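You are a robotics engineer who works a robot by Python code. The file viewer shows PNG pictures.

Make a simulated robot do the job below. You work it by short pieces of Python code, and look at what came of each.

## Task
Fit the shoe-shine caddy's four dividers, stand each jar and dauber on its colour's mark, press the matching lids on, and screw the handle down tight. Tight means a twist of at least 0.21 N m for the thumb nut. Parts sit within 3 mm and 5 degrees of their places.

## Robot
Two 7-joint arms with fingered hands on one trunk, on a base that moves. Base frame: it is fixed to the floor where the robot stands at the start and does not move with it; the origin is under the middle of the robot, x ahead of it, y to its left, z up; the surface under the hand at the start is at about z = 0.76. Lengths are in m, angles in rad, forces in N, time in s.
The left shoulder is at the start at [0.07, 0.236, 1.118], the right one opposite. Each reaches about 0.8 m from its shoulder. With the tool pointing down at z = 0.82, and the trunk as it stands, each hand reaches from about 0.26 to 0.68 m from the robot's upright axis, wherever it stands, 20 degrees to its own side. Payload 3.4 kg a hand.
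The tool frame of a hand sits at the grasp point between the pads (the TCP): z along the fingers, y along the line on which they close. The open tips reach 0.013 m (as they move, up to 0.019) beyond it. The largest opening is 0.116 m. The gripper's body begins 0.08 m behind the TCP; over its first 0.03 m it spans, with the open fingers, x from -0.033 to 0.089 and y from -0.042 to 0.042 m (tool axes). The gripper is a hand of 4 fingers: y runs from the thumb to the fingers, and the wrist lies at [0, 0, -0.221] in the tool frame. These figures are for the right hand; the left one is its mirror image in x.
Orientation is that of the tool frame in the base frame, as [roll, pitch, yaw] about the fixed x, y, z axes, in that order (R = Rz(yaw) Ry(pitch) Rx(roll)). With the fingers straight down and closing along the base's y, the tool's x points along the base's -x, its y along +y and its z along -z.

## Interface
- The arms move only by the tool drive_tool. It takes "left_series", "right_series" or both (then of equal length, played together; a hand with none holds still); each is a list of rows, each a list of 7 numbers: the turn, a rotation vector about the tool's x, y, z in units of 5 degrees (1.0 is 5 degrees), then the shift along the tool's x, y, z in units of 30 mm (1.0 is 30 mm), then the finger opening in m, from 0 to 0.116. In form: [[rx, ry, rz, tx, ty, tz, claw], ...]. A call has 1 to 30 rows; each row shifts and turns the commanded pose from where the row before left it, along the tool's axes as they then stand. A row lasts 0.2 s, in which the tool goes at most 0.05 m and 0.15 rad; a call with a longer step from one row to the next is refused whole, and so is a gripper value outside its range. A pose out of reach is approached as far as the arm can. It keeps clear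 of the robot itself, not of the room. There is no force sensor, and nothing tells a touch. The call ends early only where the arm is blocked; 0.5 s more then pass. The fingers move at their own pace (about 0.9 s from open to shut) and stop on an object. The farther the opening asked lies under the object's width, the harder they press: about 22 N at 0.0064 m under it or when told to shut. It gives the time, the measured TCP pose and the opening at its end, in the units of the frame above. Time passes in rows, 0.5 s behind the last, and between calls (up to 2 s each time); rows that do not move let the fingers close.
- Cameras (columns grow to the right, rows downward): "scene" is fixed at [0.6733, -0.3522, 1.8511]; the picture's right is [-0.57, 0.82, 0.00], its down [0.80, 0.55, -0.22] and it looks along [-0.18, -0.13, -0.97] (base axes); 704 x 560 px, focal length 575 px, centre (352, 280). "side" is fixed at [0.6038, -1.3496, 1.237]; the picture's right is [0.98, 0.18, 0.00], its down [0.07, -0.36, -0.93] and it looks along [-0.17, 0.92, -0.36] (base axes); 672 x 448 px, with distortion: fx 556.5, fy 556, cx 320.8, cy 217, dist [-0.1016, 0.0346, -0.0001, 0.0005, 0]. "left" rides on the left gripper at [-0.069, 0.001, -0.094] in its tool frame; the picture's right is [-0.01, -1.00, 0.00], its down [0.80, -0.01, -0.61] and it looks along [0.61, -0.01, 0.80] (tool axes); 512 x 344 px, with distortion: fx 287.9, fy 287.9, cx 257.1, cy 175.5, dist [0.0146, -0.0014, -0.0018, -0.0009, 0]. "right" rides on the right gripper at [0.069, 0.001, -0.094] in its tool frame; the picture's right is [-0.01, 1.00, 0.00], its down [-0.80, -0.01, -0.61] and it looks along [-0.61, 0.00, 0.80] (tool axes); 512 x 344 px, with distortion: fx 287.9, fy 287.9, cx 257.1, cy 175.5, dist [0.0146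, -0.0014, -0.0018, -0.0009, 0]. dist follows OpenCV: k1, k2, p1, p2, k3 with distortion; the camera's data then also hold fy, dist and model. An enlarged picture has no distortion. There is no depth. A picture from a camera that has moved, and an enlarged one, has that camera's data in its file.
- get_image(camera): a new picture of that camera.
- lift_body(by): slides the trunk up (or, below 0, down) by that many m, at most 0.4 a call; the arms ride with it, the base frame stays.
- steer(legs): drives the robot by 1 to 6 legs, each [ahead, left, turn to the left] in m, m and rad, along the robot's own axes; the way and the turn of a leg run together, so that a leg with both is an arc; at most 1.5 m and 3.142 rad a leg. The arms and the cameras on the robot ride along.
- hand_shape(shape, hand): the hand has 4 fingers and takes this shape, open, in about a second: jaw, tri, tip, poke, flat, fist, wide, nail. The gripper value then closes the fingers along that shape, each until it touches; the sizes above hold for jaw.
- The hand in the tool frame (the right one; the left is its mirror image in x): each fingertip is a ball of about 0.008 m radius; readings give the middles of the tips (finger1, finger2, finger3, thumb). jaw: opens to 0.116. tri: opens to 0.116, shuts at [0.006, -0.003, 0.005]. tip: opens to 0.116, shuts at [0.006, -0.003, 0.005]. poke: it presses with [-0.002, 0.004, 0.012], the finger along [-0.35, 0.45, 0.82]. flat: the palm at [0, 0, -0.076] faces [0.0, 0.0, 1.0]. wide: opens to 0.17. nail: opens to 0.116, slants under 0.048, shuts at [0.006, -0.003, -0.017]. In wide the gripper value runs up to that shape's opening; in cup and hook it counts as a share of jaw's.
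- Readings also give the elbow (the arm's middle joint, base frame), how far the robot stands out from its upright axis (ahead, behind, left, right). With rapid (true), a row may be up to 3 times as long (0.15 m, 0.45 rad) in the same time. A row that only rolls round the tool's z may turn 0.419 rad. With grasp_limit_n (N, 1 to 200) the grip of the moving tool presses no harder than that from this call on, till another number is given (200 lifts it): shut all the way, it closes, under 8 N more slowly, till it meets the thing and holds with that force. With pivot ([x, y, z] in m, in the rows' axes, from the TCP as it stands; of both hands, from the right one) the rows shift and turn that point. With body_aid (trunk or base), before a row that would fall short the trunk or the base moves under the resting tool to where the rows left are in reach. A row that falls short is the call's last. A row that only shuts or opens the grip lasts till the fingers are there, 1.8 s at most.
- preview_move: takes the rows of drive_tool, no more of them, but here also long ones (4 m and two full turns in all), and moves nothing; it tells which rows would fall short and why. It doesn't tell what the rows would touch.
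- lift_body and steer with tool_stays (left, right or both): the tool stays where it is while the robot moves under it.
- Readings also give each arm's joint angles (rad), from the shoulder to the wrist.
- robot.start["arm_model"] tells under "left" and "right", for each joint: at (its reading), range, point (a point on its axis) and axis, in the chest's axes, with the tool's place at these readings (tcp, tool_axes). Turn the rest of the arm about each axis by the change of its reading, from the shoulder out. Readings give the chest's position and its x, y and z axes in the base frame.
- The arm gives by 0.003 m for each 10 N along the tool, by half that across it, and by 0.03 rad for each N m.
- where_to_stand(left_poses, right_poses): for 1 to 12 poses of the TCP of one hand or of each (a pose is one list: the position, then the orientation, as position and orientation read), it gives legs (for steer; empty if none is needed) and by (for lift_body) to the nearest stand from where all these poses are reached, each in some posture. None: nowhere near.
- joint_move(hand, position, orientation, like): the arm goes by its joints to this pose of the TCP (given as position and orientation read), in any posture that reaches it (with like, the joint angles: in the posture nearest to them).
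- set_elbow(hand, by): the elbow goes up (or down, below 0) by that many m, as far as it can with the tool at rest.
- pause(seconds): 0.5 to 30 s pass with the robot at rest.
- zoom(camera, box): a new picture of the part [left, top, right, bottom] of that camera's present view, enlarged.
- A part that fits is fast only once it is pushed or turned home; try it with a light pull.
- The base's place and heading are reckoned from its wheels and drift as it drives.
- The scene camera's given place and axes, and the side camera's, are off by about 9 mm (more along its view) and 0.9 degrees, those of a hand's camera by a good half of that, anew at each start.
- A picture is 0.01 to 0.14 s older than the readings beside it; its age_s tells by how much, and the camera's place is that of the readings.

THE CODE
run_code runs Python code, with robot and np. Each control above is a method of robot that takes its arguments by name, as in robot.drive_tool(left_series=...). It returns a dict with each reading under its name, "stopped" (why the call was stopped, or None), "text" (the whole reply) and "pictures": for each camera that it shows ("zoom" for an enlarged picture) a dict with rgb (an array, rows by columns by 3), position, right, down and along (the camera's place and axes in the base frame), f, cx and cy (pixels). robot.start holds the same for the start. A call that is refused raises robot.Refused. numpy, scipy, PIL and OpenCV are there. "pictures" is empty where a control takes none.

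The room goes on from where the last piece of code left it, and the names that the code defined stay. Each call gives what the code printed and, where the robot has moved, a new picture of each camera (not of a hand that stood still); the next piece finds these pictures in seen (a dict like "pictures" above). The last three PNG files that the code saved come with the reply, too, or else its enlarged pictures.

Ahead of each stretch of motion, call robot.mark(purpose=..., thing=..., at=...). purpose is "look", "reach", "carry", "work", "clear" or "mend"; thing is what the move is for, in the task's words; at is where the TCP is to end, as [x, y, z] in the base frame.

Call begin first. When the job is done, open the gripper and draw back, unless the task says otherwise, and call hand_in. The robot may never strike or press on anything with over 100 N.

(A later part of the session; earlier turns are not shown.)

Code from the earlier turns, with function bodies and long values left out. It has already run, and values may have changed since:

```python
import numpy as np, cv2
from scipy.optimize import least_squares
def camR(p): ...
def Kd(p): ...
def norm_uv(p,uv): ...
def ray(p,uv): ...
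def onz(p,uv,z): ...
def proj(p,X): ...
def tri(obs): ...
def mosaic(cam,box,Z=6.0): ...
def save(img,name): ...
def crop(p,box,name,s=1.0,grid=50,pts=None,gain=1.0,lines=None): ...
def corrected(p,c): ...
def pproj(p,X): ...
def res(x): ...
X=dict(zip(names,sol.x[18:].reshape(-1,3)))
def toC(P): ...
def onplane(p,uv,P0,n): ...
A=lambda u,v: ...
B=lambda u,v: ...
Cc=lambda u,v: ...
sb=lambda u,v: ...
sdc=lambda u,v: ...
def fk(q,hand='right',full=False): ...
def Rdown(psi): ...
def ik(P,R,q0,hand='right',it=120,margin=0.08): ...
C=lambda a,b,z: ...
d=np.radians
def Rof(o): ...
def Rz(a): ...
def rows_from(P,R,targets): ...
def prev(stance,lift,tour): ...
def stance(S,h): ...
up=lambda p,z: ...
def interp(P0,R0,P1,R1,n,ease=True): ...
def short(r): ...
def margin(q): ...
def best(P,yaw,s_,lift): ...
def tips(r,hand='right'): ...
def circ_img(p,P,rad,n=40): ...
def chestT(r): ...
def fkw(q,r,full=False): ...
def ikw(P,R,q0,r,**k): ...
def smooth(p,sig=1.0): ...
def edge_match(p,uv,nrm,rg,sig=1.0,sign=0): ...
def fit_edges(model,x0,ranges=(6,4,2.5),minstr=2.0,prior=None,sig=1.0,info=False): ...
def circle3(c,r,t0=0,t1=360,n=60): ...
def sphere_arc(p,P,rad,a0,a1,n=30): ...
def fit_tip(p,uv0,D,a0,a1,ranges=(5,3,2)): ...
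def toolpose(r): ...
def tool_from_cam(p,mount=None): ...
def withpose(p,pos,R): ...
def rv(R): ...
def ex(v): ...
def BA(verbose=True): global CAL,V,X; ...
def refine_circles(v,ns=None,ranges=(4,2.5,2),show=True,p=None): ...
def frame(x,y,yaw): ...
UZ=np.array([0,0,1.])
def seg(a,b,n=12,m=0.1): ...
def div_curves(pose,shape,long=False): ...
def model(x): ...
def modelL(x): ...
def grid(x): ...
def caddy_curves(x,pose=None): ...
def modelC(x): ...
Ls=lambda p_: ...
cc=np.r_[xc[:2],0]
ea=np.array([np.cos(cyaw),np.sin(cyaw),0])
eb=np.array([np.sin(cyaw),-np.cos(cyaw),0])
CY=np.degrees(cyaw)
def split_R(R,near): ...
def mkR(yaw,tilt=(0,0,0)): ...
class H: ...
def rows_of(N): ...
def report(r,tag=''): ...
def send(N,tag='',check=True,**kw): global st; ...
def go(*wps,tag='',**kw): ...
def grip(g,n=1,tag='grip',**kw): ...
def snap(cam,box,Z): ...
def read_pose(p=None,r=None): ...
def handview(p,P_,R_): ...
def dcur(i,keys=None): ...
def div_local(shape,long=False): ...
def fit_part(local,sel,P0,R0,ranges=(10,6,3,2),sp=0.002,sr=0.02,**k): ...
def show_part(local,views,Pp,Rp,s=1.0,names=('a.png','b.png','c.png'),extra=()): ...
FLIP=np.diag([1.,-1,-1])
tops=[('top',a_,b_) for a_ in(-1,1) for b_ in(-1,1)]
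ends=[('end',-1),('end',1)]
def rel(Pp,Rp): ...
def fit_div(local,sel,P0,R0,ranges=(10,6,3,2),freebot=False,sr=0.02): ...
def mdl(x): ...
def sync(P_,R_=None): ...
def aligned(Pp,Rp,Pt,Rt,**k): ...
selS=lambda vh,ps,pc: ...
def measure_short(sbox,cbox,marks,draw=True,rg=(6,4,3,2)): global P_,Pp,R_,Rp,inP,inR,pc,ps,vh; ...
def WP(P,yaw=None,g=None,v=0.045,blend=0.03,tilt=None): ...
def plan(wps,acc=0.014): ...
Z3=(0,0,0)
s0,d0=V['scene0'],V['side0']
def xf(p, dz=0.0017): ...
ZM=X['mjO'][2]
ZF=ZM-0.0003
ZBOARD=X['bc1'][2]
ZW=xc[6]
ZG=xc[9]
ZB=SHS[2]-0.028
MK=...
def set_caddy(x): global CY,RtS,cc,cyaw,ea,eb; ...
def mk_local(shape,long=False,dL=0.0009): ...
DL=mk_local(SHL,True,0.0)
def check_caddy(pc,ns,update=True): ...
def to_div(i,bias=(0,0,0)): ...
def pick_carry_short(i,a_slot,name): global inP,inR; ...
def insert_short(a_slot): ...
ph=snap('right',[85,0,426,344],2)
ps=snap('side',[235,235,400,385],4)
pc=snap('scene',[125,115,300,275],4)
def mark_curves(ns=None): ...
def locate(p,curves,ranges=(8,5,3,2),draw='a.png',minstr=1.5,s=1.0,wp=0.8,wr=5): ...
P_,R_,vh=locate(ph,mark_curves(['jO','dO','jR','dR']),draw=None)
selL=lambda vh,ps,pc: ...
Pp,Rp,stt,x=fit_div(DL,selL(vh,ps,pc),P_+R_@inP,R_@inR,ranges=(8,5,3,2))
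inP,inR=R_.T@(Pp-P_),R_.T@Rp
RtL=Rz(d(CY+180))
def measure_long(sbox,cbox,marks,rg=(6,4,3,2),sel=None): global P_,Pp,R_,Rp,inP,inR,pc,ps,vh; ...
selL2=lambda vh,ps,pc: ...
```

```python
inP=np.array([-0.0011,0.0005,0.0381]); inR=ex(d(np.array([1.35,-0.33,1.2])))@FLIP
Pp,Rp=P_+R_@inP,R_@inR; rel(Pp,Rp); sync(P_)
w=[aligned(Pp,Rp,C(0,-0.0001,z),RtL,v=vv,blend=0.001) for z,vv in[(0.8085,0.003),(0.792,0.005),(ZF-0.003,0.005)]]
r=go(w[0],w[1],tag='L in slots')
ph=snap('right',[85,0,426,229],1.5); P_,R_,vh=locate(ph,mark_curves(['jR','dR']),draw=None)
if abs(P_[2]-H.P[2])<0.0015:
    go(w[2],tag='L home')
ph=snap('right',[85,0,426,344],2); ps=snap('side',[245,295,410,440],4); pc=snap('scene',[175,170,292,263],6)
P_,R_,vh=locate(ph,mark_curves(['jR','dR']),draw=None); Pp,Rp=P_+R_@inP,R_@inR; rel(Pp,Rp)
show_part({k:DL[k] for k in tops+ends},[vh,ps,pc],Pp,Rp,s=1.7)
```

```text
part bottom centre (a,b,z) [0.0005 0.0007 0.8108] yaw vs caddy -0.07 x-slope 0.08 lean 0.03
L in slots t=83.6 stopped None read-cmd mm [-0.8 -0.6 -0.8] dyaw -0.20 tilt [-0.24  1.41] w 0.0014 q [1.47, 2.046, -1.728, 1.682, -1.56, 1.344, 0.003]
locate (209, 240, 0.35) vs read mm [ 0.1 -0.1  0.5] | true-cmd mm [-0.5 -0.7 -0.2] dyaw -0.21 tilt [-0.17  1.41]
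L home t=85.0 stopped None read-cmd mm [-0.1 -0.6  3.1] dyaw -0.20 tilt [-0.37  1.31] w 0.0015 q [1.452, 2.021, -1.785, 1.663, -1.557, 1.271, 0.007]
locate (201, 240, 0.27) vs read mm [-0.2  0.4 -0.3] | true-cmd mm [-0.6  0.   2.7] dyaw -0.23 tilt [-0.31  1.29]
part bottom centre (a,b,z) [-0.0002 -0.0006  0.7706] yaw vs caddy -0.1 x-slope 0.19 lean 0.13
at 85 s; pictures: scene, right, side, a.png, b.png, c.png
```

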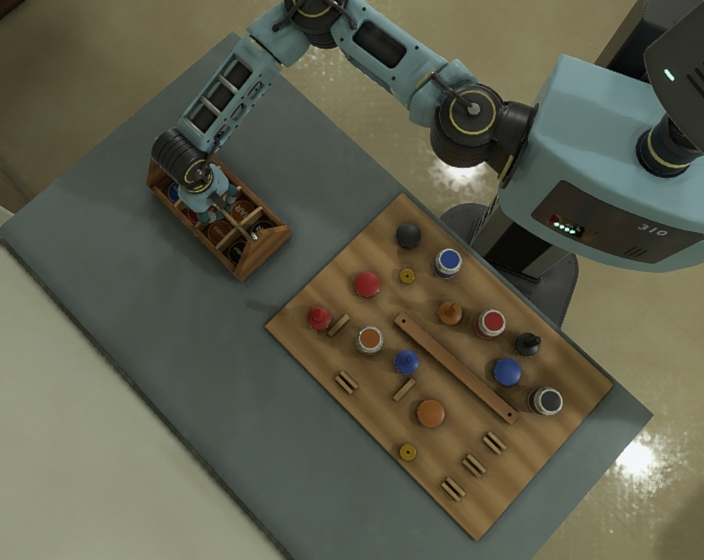

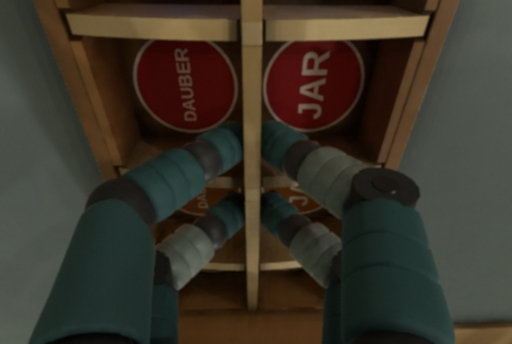

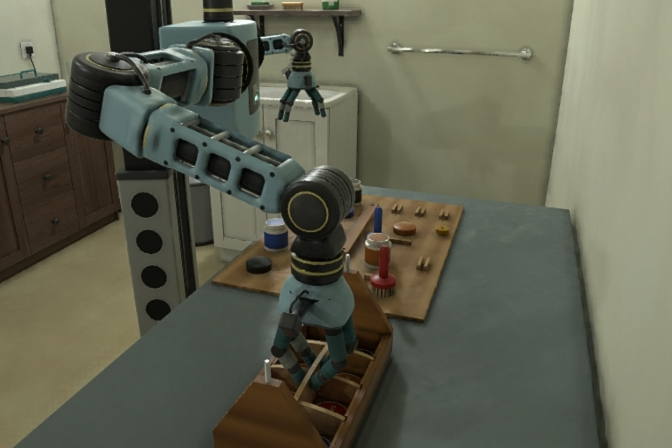

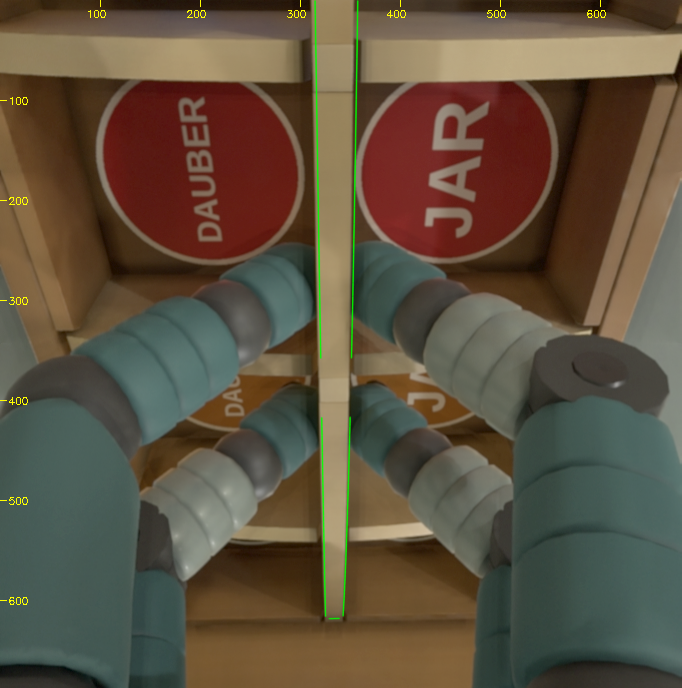

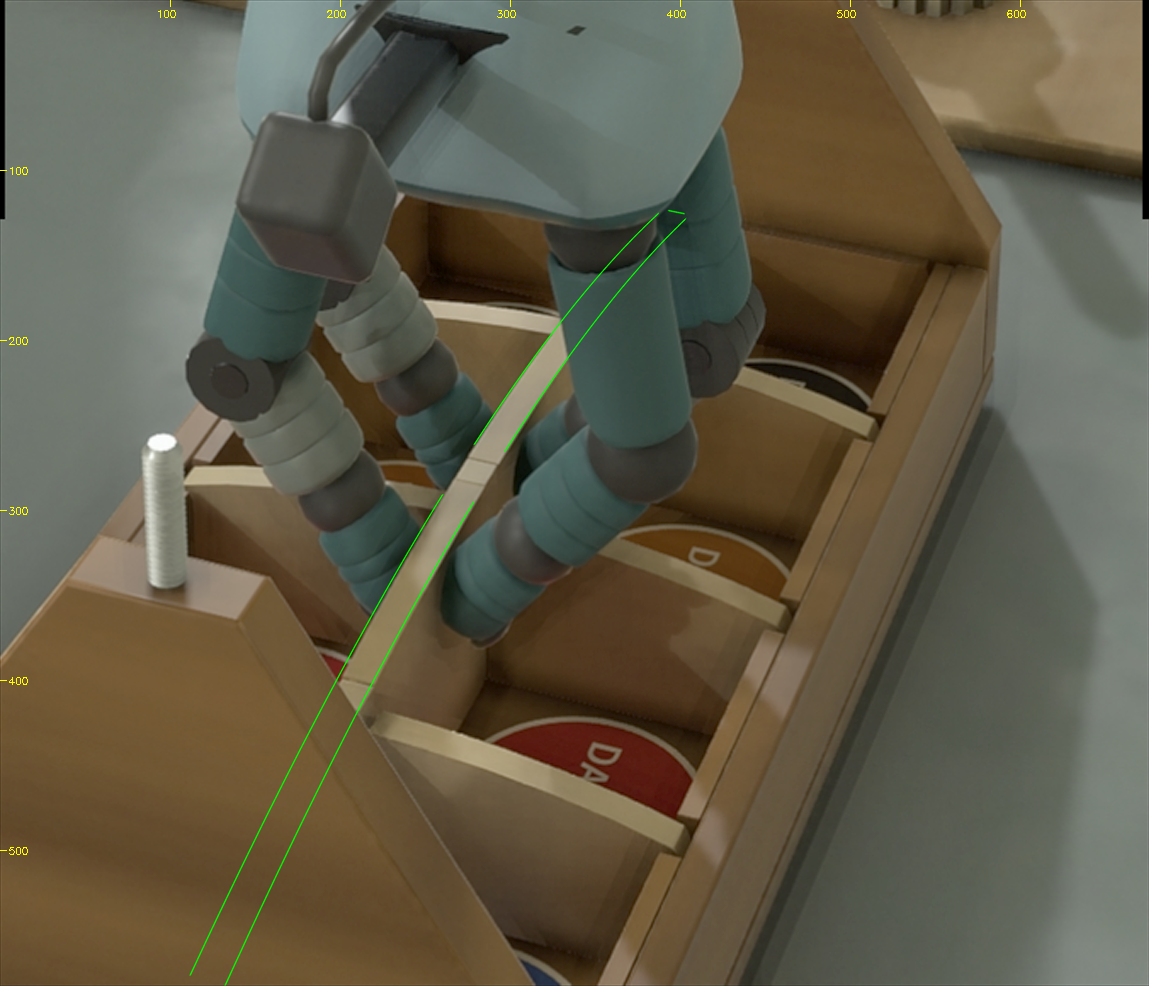

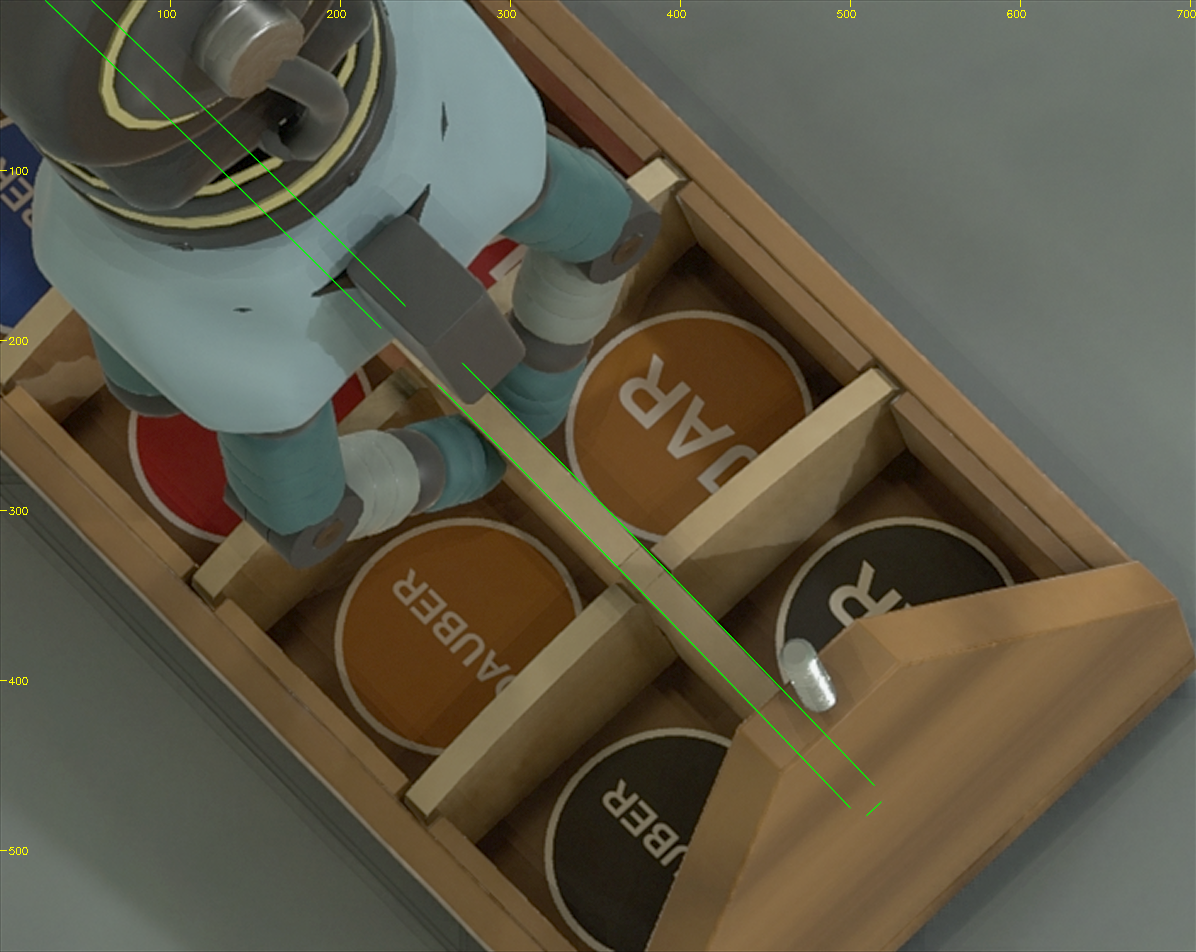

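```python
def axis_profile(p,c,uv):
    """radius and height of an image point taken on the vertical plane through axis c, facing the camera"""
    n=np.r_[(p['position']-c)[:2],0]; n/=np.linalg.norm(n); Q=onplane(p,uv,c,n); return np.cross(n,Q-c)[2],Q[2]-ZBOARD
def ruler(p,c,name,s=5,rad=0.032,h=0.065):
    n=np.r_[(p['position']-c)[:2],0]; n/=np.linalg.norm(n); t=np.cross(UZ,n); c=np.r_[c[:2],ZBOARD]
    q=pproj(p,[c-t*rad-UZ*0.014,c+t*rad-UZ*0.014,c-t*rad+UZ*h,c+t*rad+UZ*h]); box=[q[:,0].min(),q[:,1].min(),q[:,0].max(),q[:,1].max()]
    Ls=[]
    for z in np.arange(0,h,0.005):
        for sg in(-1,1): Ls.append(pproj(p,[c+t*sg*rad+UZ*z,c+t*sg*(rad-(0.005 if round(z*1000)%10==0 else 0.002))+UZ*z]))
    return crop(p,box,name,s=s,gain=1.4,grid=20,lines=Ls)
LID={}
for n,uv in dict(K=(1672,752),R=(1426,1046),B=(2266,1572),O=(1807,1822)).items():
    c=onz(s0,uv,0.780); x,stt=fit_edges(lambda x:[(s0,circle3([x[0],x[1],0.780],x[2]))],[c[0],c[1],0.024],(6,3,2)); LID[n]=x[:2]; print(n,x,stt)
def pad(ims):
    h=max(i.shape[0] for i in ims); return np.hstack([np.pad(i,((0,h-i.shape[0]),(0,4),(0,0))) for i in ims])
save(pad([ruler(d0,X['jB'],None,s=4,h=0.07),ruler(d0,X['dR'],None,s=3,rad=0.028,h=0.095)]),'a.png')
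save(pad([ruler(d0,np.r_[LID['K'],0],None,s=4,h=0.027),ruler(d0,X['nut1'],None,s=6,rad=0.02,h=0.025)]),'b.png')
```

```text
K [ 0.3248 -0.4609  0.0243] (60, 60, 0.27)
R [ 0.4509 -0.471   0.0244] (59, 60, 0.2)
B [ 0.4406 -0.1657  0.0245] (60, 60, 0.23)
O [ 0.5834 -0.2408  0.0244] (60, 60, 0.29)
at 85 s; pictures: a.png, b.png
```

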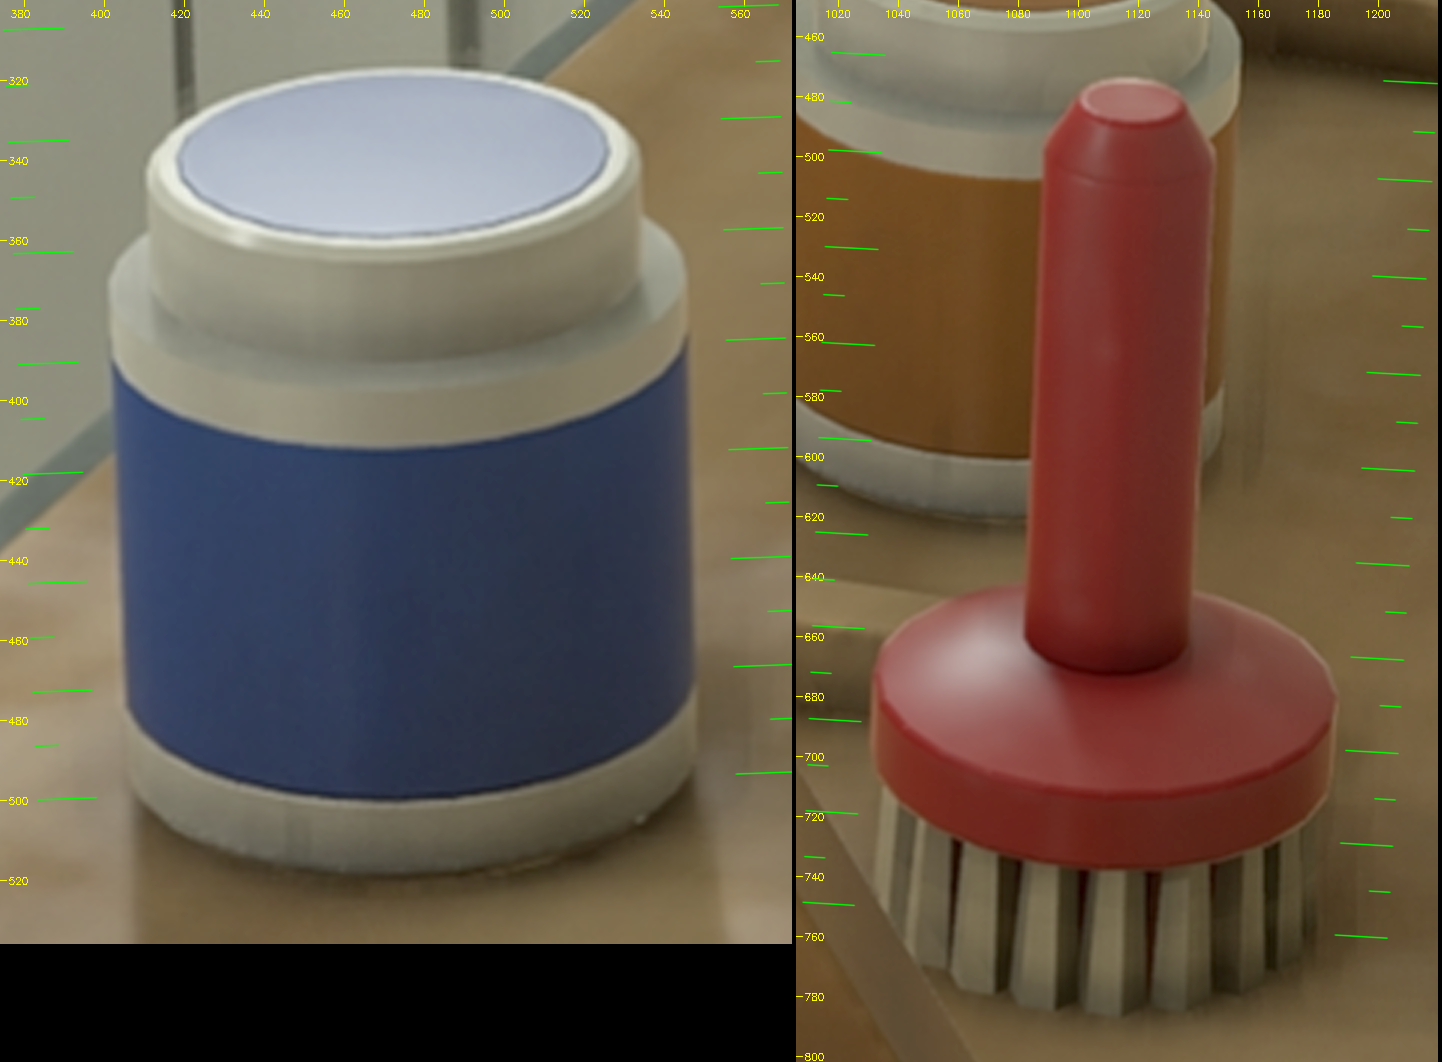

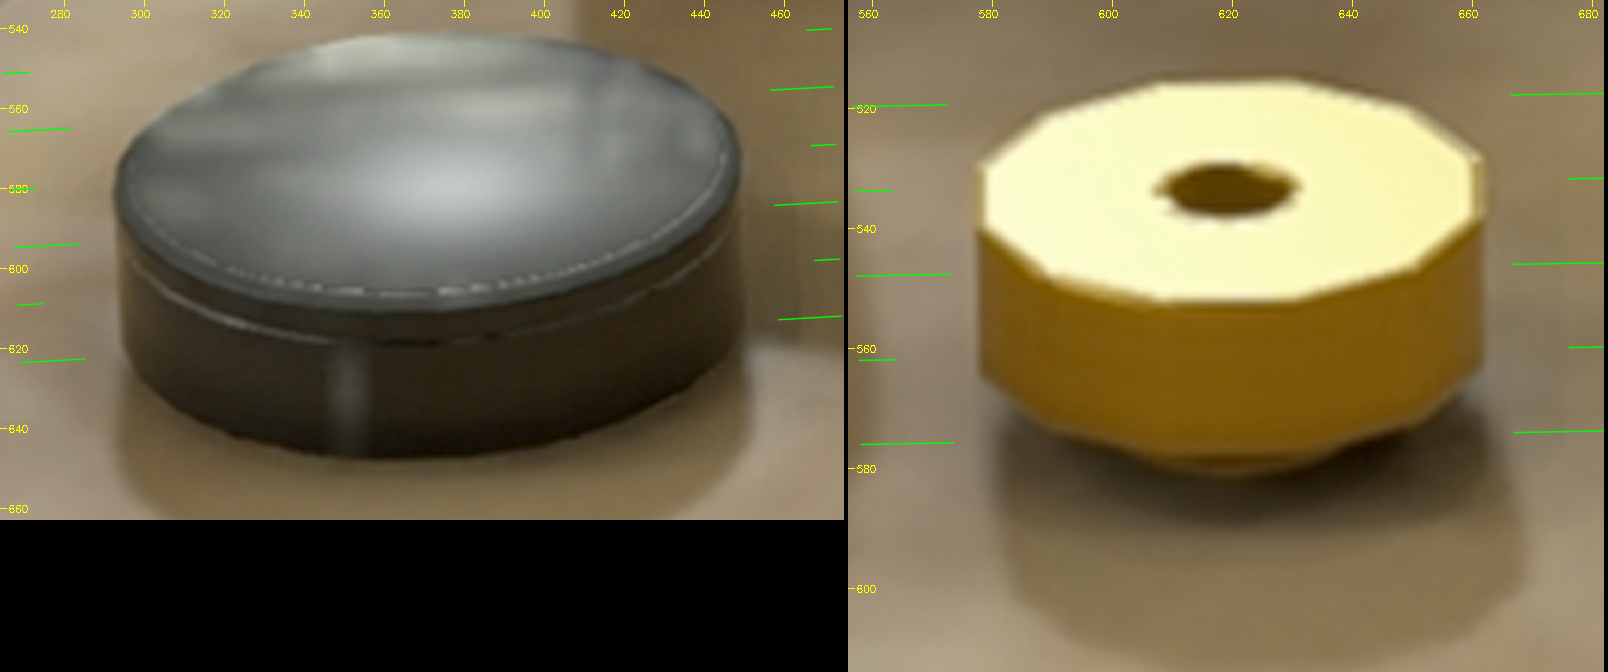

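```python
def front_arc(p,c,r,z,half=75,n=40,back=False):
    az=np.degrees(np.arctan2(*(p['position']-np.r_[c[:2],0])[[1,0]]))+(180 if back else 0); return circle3([c[0],c[1],z],r,az-half,az+half,n)
def side_lines(p,c,r,z0,z1,n=10):
    v=(p['position']-np.r_[c[:2],0])[:2]; D=np.linalg.norm(v); az=np.arctan2(v[1],v[0]); out=[]
    for sg in(-1,1):
        a=az+sg*np.arccos(min(0.999,r/D)); q=np.r_[np.array(c[:2])+r*np.array([np.cos(a),np.sin(a)]),0]; out.append(seg(q+UZ*z0,q+UZ*z1,n,0))
    return out
def rad_fit(c,r,z0,z1): return fit_edges(lambda x:[(d0,l) for l in side_lines(d0,c,x[0],ZBOARD+z0,ZBOARD+z1)],[r],(5,3,2))
def z_fit(c,r,z,rg=(5,3,2)): 
    x,s_=fit_edges(lambda x:[(d0,front_arc(d0,c,r,ZBOARD+x[0],60))],[z],rg); return x,s_
c=X['jB']; print('jar body r',rad_fit(c,0.024,0.01,0.04),'neck r',rad_fit(c,0.0205,0.05,0.055))
print('bottom',z_fit(c,0.024,0.001),'shoulder',z_fit(c,0.024,0.046),'neckfoot',z_fit(c,0.0206,0.0465),'neck top',z_fit(c,0.0206,0.0565,(3,2)))
c=X['dR']; print('stem',rad_fit(c,0.008,0.04,0.075),'head',rad_fit(c,0.022,0.017,0.022),'head top',z_fit(c,0.022,0.0235),'head bot',z_fit(c,0.022,0.015),'stem foot',z_fit(c,0.008,0.028))
c=LID['K']; print('lid',rad_fit(c,0.024,0.003,0.010),'bot',z_fit(c,0.0242,0.001),'top',z_fit(c,0.0242,0.0138),'seam',z_fit(c,0.0242,0.0105,(3,2)))
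c=X['nut1']; print('nut',rad_fit(c,0.0135,0.006,0.013),'bot',z_fit(c,0.0135,0.005),'top',z_fit(c,0.0135,0.0145))
print(ZBOARD,X['jB'][2]-ZBOARD,X['dR'][2]-ZBOARD,X['nut1'][2]-ZBOARD,X['h1'][2]-ZBOARD)
def fitc(c,r,z,views=(s0,)): return fit_edges(lambda x:[(v,circle3([x[0],x[1],z],x[2])) for v in views],[c[0],c[1],r],(4,3,2))
for n in['dR','dB','dO','dK']: print(n,X[n],fitc(X[n],0.022,ZBOARD+0.0235))
```

```text
jar body r (array([0.0238]), (20, 20, 0.79)) neck r (array([0.0205]), (20, 20, 0.62))
bottom (array([0.0009]), (40, 40, 0.39)) shoulder (array([0.0467]), (34, 40, 0.32)) neckfoot (array([0.0475]), (36, 40, 0.19)) neck top (array([0.0567]), (40, 40, 0.16))
stem (array([0.0081]), (19, 20, 0.11)) head (array([0.0214]), (20, 20, 0.08)) head top (array([0.025]), (28, 40, 0.1)) head bot (array([0.0162]), (26, 40, 0.22)) stem foot (array([0.0291]), (33, 40, 0.3))
lid (array([0.0241]), (20, 20, 0.3)) bot (array([0.002]), (40, 40, 0.19)) top (array([0.0147]), (40, 40, 0.12)) seam (array([0.0115]), (40, 40, 0.21))
nut (array([0.0135]), (20, 20, 0.13)) bot (array([0.0055]), (40, 40, 0.29)) top (array([0.0146]), (40, 40, 0.29))
0.7665330398461048 0.057726731566718814 0.08672723687420891 0.014755946347791093 0.01469782243590112
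dR [ 0.5575 -0.5073  0.8533] (array([ 0.5579, -0.507 ,  0.0222]), (59, 60, 0.48))
dB [ 0.5322 -0.3283  0.8532] (array([ 0.5324, -0.3284,  0.0223]), (60, 60, 0.52))
dO [ 0.4105 -0.3125  0.8532] (array([ 0.41  , -0.3123,  0.0216]), (58, 60, 0.29))
dK [ 0.3783 -0.1632  0.8532] (array([ 0.3783, -0.163 ,  0.022 ]), (54, 60, 0.14))
at 85 s; pictures: none, as the robot has not moved
```

```python
ZBT=0.7680
def pv(wps,lift=0.0,start_up=0.0,n=30):
    """preview as if the trunk were higher by lift (the hand riding up with it)"""
    P0=H.P.copy(); H.P=P0+[0,0,lift]
    try:
        N=plan(wps); idx=np.unique(np.linspace(0,len(N)-1,min(n,len(N))).round().astype(int)); Np=N[idx]
        r=robot.preview_move(right_series=rows_of(Np))
    finally: H.P=P0
    s=r.get('right hand would fall short')
    if s:
        import re; k=int(re.search(r'row (\d+)',s).group(1)); return 'at %s: '%np.round(Np[k-1][:4],3)+s[:170]
    return 'ok'
JAR={k:X['j'+k] for k in 'BROK'}; DAU={k:X['d'+k] for k in 'BROK'}; YJ=CY+180
def trip(src,cell,zs,zc,zlow,via):
    return [WP(via,YJ,blend=0.1,tilt=Z3),WP(up(src,zlow),blend=0.03),WP(up(src,zs),blend=0),WP(up(src,zlow),blend=0.03),WP(via,blend=0.1),WP(C(*MK[cell],0.975),blend=0.04),WP(C(*MK[cell],zc),blend=0),WP(C(*MK[cell],0.96))]
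for lift in(0.15,0.2,0.24):
    print(lift)
    for k,via,zl in[('B',[0.47,-0.52,0.95],0.87),('R',[0.52,-0.45,0.96],0.925),('K',[0.55,-0.42,0.96],0.925),('O',[0.53,-0.55,0.97],0.925)]:
        print(' ',k,pv(trip(JAR[k],'j'+k,0.826,0.829,zl,via),lift))
```

```text
0.15
  B at [  0.444  -0.501   0.934 259.868]: row 7, 8, 9, 10, 11, 12, 13, 14, 15, 16 (row 7: joint 4 at its end (1 is at the shoulder); short by 0.013 m and 0.0 rad; another posture of the arm reaches the last pose;
  R ok
  K ok
  O ok
0.2
  B ok
  R ok
  K ok
  O ok
0.24
  B ok
  R ok
  K ok
  O ok
at 85 s; pictures: scene, side
```

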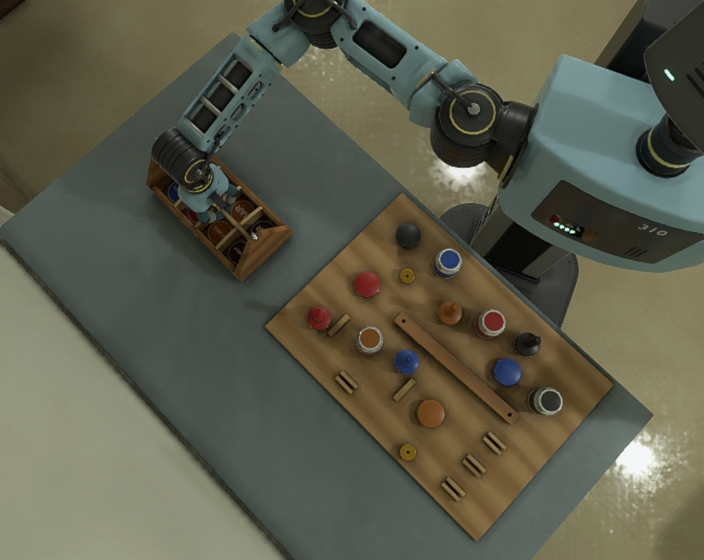

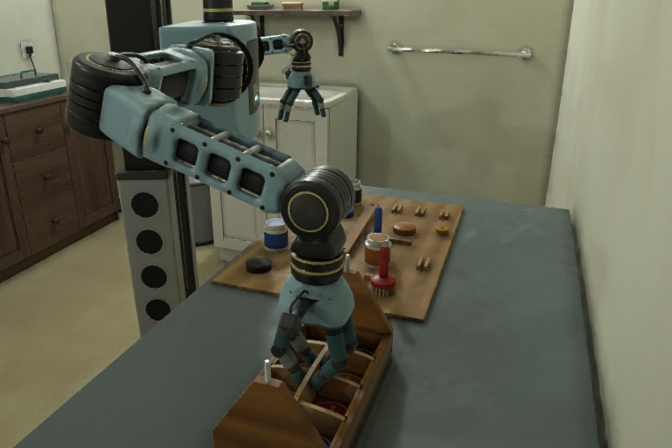

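```python
robot.mark(purpose='clear',thing='long divider',at=[float(H.P[0]),float(H.P[1]),float(H.P[2]+0.2)])
grip(0.018,tag='open')
r=robot.lift_body(by=0.2); st=r; H.P=H.P+[0,0,0.2]; report(r,'lift'); print(r['chest position'])
def sd_box(Q,lo_,hi_):
    c=(np.array(lo_)+hi_)/2; h=(np.array(hi_)-lo_)/2; q=np.abs(Q-c)-h; return np.linalg.norm(np.maximum(q,0),axis=1)+np.minimum(q.max(1),0)
def sd_cyl(Q,c,r,z0,z1):
    q=np.c_[np.linalg.norm(Q[:,:2]-np.array(c)[:2],axis=1)-r,np.abs(Q[:,2]-(z0+z1)/2)-(z1-z0)/2]; return np.linalg.norm(np.maximum(q,0),axis=1)+np.minimum(q.max(1),0)
def comb(a,b): q=np.c_[a,b]; return np.linalg.norm(np.maximum(q,0),axis=1)+np.minimum(q.max(1),0)
OBJ={}
for k in 'BROK':
    OBJ['j'+k]=np.r_[JAR[k][:2],ZBT]; OBJ['d'+k]=np.r_[DAU[k][:2],ZBT]; OBJ['l'+k]=np.r_[LID[k],ZBT]
OBJ['n1']=np.r_[X['nut1'][:2],ZBT]; OBJ['n2']=np.r_[X['nut2'][:2],ZBT]
SHP={'j':[(0.0238,0,0.0455),(0.0205,0.0455,0.056)],'d':[(0.022,0,0.026),(0.008,0.026,0.0853)],'l':[(0.0242,0,0.0133)],'n':[(0.0137,0,0.0133)]}
HANDLE=[X['h1'].copy(),X['h2'].copy()]
def scene_sd(Q,skip=()):
    out={}; L=np.c_[(Q-cc)@ea,(Q-cc)@eb,Q[:,2]]; A=np.c_[np.abs(L[:,:2]),L[:,2]]
    out['wall']=sd_box(A,[-0.13,0.057,0.76],[0.1215,0.068,ZW]); out['endliner']=sd_box(A,[0.1175,-0.06,0.76],[0.1215,0.06,ZW])
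    nrm=np.array([ZG-0.805,0.054]); nrm/=np.linalg.norm(nrm)
    prof=np.maximum(np.maximum((A[:,1]-0.014)*nrm[0]+(A[:,2]-ZG)*nrm[1],A[:,2]-ZG),A[:,1]-0.068)
    out['gable']=comb(np.abs(A[:,0]-0.127)-0.0055,prof); out['stud']=sd_cyl(A,[0.127,0],0.003,ZG,0.9087)
    out['longdiv']=comb(A[:,1]-0.003,np.maximum(A[:,2]-(0.799+0.016*(1-np.minimum(1,(A[:,0]/0.121)**2))),A[:,0]-0.121))
    out['shortdiv']=comb(np.minimum(A[:,0],np.abs(A[:,0]-0.06))-0.003,np.maximum(A[:,2]-(0.799+0.008*(1-np.minimum(1,(A[:,1]/0.06)**2))),A[:,1]-0.061))
    out['top']=Q[:,2]-ZBT
    for n,c in OBJ.items(): out[n]=np.min([sd_cyl(Q,c,r_,c[2]+z0,c[2]+z1) for r_,z0,z1 in SHP[n[0]]],0)
    m=(HANDLE[0]+HANDLE[1])/2; e=(HANDLE[1]-HANDLE[0]); e/=np.linalg.norm(e); f=np.cross(UZ,e)
    out['handle']=sd_box(np.c_[(Q-m)@e,(Q-m)@f,Q[:,2]-m[2]],[-0.141,-0.012,-0.013],[0.141,0.012,0])
    return {k:v for k,v in out.items() if k not in skip}
def finger_chain(base,tip,outward):
    v=tip-base; D=np.linalg.norm(v); u=v/D; L1,L2=0.042,0.0487; a=(L1*L1-L2*L2+D*D)/(2*D); h=np.sqrt(max(L1*L1-a*a,0)); w=outward-u*(outward@u); w/=np.linalg.norm(w); kn=base+u*a+w*h
    return [np.r_[base+(kn-base)*s,0.0105] for s in np.linspace(0,1,6)]+[np.r_[kn+(tip-kn)*s,0.0095-0.0015*s] for s in np.linspace(0.15,1,7)]
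def body_spheres():
    S=[[x,y,z,0.01] for x in(-0.023,0,0.023) for y in(-0.032,-0.016,0,0.016,0.032) for z in(-0.087,-0.1,-0.115)]
    S+=[[0.078,0.003,-0.097,0.019],[0.05,0,-0.105,0.01],[-0.045,0,-0.099,0.011],[-0.045,0,-0.12,0.011],[0,0,-0.16,0.04],[0,0,-0.221,0.055]]
    return S
def hand_spheres(g):
    S=body_spheres()
    for sx in(-1,1):
        for sy in(-1,1): S+=finger_chain(np.array([0.019*sx,0.028*sy,-0.075]),np.array([0.019*sx,(0.008+g/2)*sy,0.005]),np.array([0,sy,0.]))
    return np.array(S)
def held_pts(kind,zbot,off=(0,0)):
    t=np.linspace(0,2*np.pi,16,endpoint=False); S=[]
    for r_,z0,z1 in SHP[kind]:
        for z in(z0,(z0+z1)/2,z1): S+=[[off[0]+r_*np.cos(a),off[1]+r_*np.sin(a),zbot-z,0] for a in t]
    return np.array(S)
def clearance(N,held=None,skip=(),gfix=None,hs=None,top=4):
    N=np.vstack([np.r_[H.P,H.yaw,H.tilt,H.g],N]); Nn=np.vstack([a+(b-a)*s for a,b in zip(N[:-1],N[1:]) for s in(0.33,0.67,1)]); best={}
    for q in Nn:
        R=mkR(q[3],q[4:7]); parts={'hand':(hs or hand_spheres)(q[7] if gfix is None else gfix)}
        if held is not None: parts['held']=held
        for nm,S in parts.items():
            for k,v in scene_sd(q[:3]+S[:,:3]@R.T,skip).items():
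                if nm=='held' and k=='top': continue
                m=(v-S[:,3]).min()
                if m<best.get((nm,k),(9,))[0]: best[nm,k]=(m,q[2])
    print('clearance mm:',', '.join('%s-%s %.1f (z %.3f)'%(k[0],k[1],v[0]*1000,v[1]) for k,v in sorted(best.items(),key=lambda kv:kv[1][0])[:top]))
    return min(v[0] for v in best.values())
N=plan([WP([0.53,-0.58,0.975],YJ,0.04,blend=0.1,tilt=Z3),WP(up(JAR['O'],0.90),g=0.05,blend=0.04),WP(up(JAR['O'],0.855),v=0.025)])
clearance(N)
pc=snap('scene',[150,150,300,270],4.7); ps=snap('side',[255,300,400,440],4); check_caddy(pc,['jR','jO','dR','dO','jB','dB'])
crop(pc,[0,0,710,570],'a.png',s=1.4,gain=1.5); crop(ps,[0,0,680,570],'b.png',s=1.4,gain=1.5)
```

```text
open t=86.0 stopped None read-cmd mm [-0.   0.2 -1. ] dyaw -0.20 tilt [-0.35  1.43] w 0.0195 q [1.452, 2.018, -1.792, 1.662, -1.557, 1.264, 0.007]
lift t=88.8 stopped None read-cmd mm [-1.1  0.  -0.9] dyaw -0.26 tilt [-0.22  1.52] w 0.0194 q [1.475, 2.019, -1.806, 1.662, -1.566, 1.272, 0.007]
[0.1404, -0.2324, 1.3196]
clearance mm: hand-jO 23.4 (z 0.855), hand-dB 41.7 (z 0.855), hand-dR 57.9 (z 0.918), hand-stud 64.4 (z 0.982)
caddy moved mm [-0.08 -0.02] deg -0.01 (277, 360, 0.12)
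at 89 s; pictures: scene, right, left, side, a.png, b.png
```

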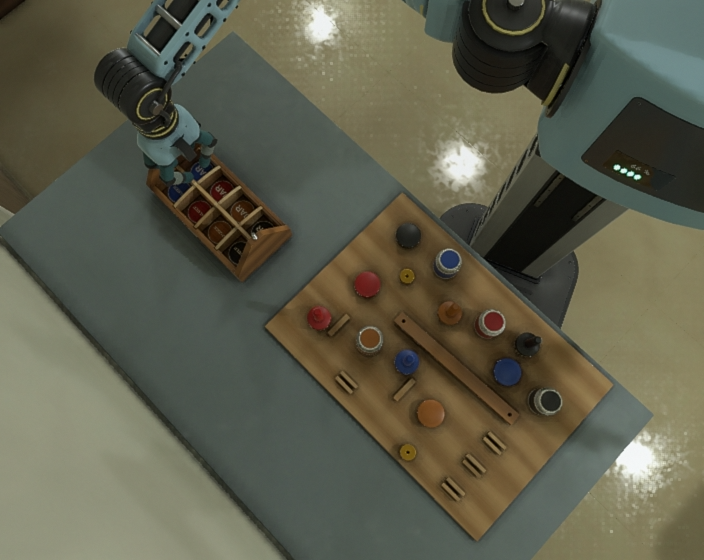

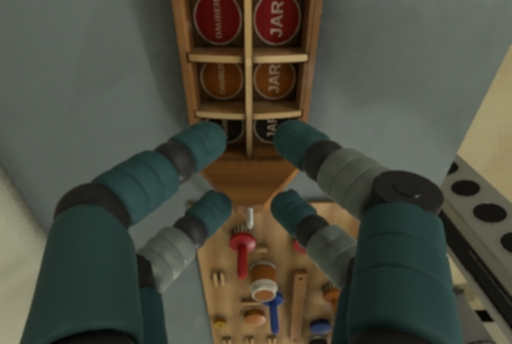

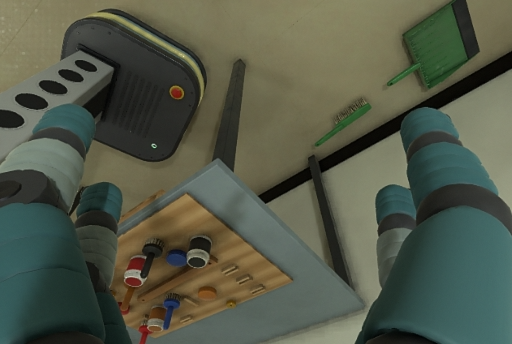

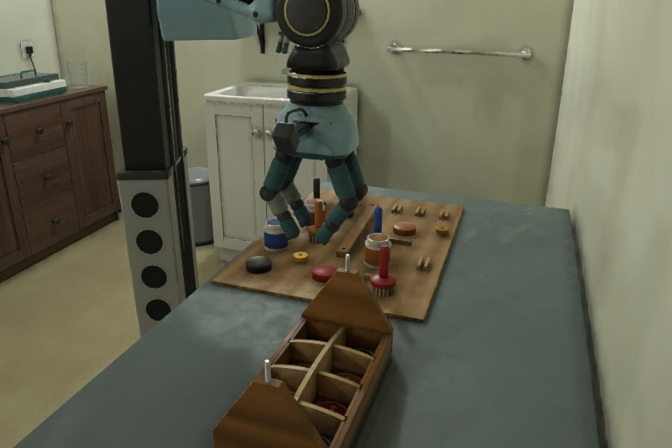

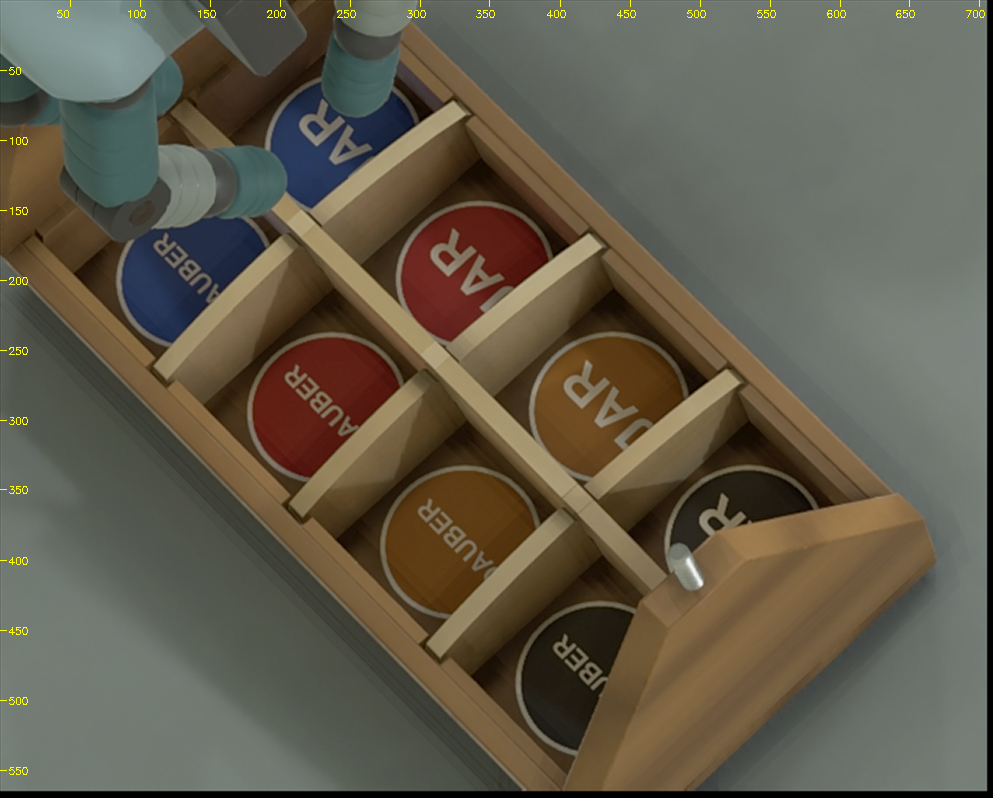

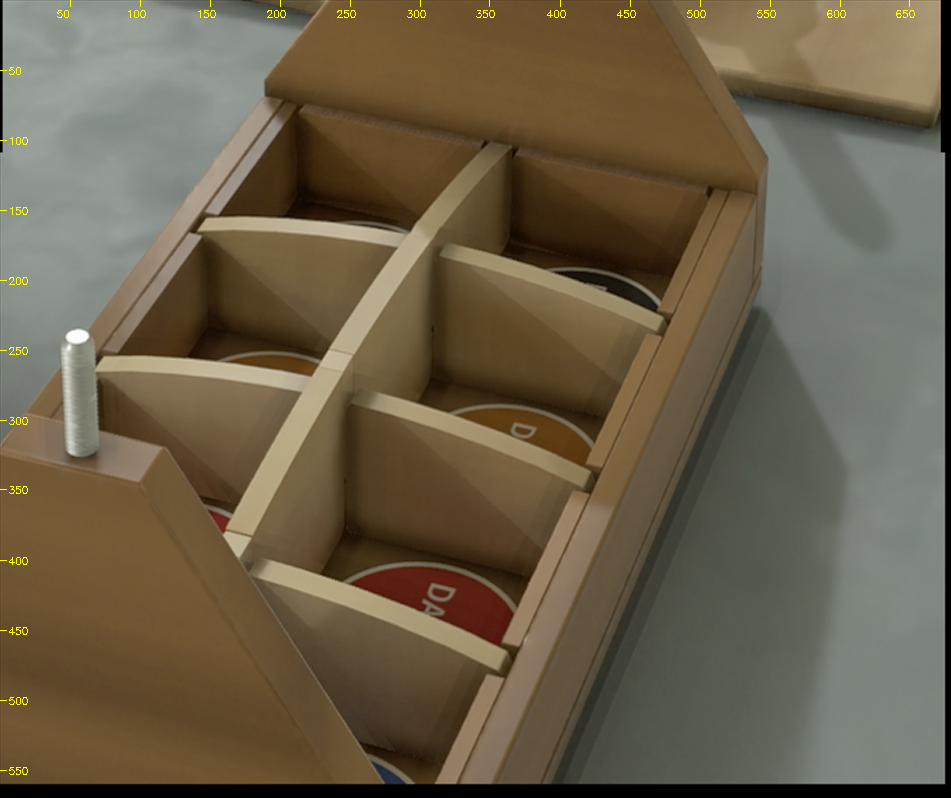

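```python
ZJG=ZBT+0.0455+0.0065+0.005   # TCP height for the neck grip on the board
robot.mark(purpose='reach',thing='brown jar',at=[float(JAR['O'][0]),float(JAR['O'][1]),ZJG])
send(N,'pre jO')
def jar_curves(c,ztop=None):
    c=np.array(c); z=c[2] if ztop is None else ztop
    return [(circle3([c[0],c[1],z],0.01785,n=80),0)]
p=snap('right',[128,0,384,172],2)
P_,R_,v=locate(p,jar_curves(JAR['O']),s=1.6)
```

```text
pre jO t=92.4 stopped None read-cmd mm [-0.4 -0.1 -1.4] dyaw 0.09 tilt [-0.49  0.18] w 0.0496 q [1.187, 1.042, -1.96, 1.927, -2.073, 1.002, 1.464]
locate (5, 80, 0.69) vs read mm [-0.2 -1.5 -0.9] | true-cmd mm [-0.6 -1.2 -2.5] dyaw 0.08 tilt [-0.48  0.14]
at 92 s; pictures: scene, right, side, a.png
```

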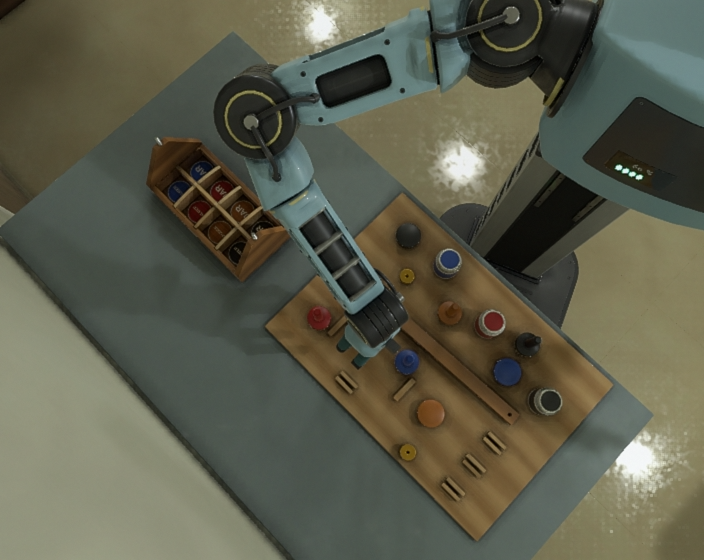

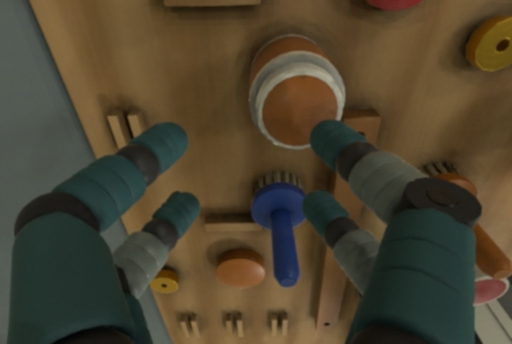

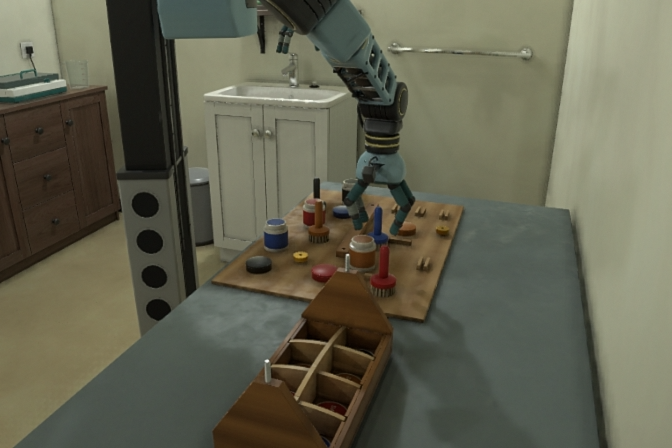

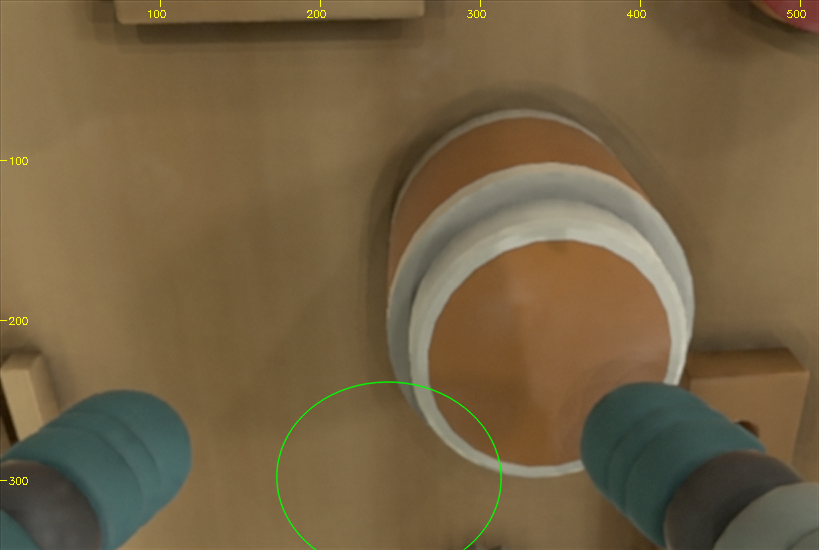

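```python
print(st['text'])
ph=snap('right',[0,0,512,344],2); ps=snap('side',[230,170,460,305],4); pc=snap('scene',[290,210,580,480],3)
cur=[circle3(X['dB'],0.0044),circle3(X['nut1'],0.0031),circle3(X['nut2'],0.0031),circle3(X['h2'],0.0036)]
P_,R_,vh=locate(ph,cur,draw=None)
c0=onz(handview(p,P_,R_),(343,221),X['jO'][2]); print(c0)
x,stt=fit_edges(lambda x:[(v_,circle3(x,0.01785,n=80)) for v_ in(vh,ps)],c0,(6,3,2)); print(x,stt,'moved',(x-X['jO'])*1000)
ring=[circle3(X[n],0.01785) for n in('jB','jR','jK','jO')]+[circle3(x,0.01785)]+[circle3(X[n],0.0045) for n in('dB','dR','dK','dO')]+[circle3(np.r_[LID[k],0.781],0.0242) for k in LID]+[circle3(X[n],0.0033) for n in('nut1','nut2','h1','h2')]
for v_,nm in[(vh,'a.png'),(ps,'b.png'),(pc,'c.png')]: crop(v_,[0,0,v_['rgb'].shape[1],v_['rgb'].shape[0]],nm,s=1.2,gain=1.3,grid=100,lines=[pproj(v_,c) for c in ring if ((c-v_['position'])@v_['along']).min()>0.05])
```

```text
time: 92.4
left_position: [0.2435, 0.3248, 1.0965]
left_orientation: [3.14, 0.001, -0.836]
left_gripper_width: 0.1159
left_shape: jaw
left_fingertips: [[-0.0192, 0.0653, 0.0047], [0.0186, 0.0665, 0.0048], [0.0191, -0.066, 0.0056], [-0.0198, -0.0658, 0.0056]]
left_joint angles: [1.772, 2.272, -1.681, 2.171, -1.653, 1.679, 0.426]
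left_elbow: [-0.0371, 0.2047, 1.2869]
right_position: [0.5388, -0.4063, 0.8536]
right_orientation: [3.14, -0.009, -1.747]
right_gripper_width: 0.0496
right_shape: jaw
right_fingertips: [[0.0195, 0.0316, 0.0044], [-0.019, 0.0318, 0.0042], [-0.0197, -0.0326, 0.005], [0.0174, -0.0334, 0.0048]]
right_joint angles: [1.187, 1.042, -1.96, 1.927, -2.073, 1.002, 1.464]
right_elbow: [0.4456, -0.6333, 1.2531]
right joints allow a turn about the tool's z of: [1.571, -4.538]
trunk travel left (down, up): [-0.827, 0.113]
robot x, y, heading: [0.1367, -0.2319, 0.217]
stands out: [0.425, 0.263, 0.61, 0.53]
chest position: [0.1412, -0.2306, 1.3229]
chest axes: [[0.9779, 0.2092, -0.0011], [-0.2092, 0.9779, -0.0005], [0.001, 0.0008, 1.0]]
locate (238, 240, 0.44) vs read mm [-0.1  0.3  0.4] | true-cmd mm [-0.6  0.6 -1.2] dyaw 0.06 tilt [-0.48  0.15]
[ 0.5118 -0.4212  0.8242]
[ 0.5121 -0.4199  0.8241] (154, 160, 0.14) moved [-27.1509 -13.7321  -0.163 ]
at 92 s; pictures: a.png, b.png, c.png
```

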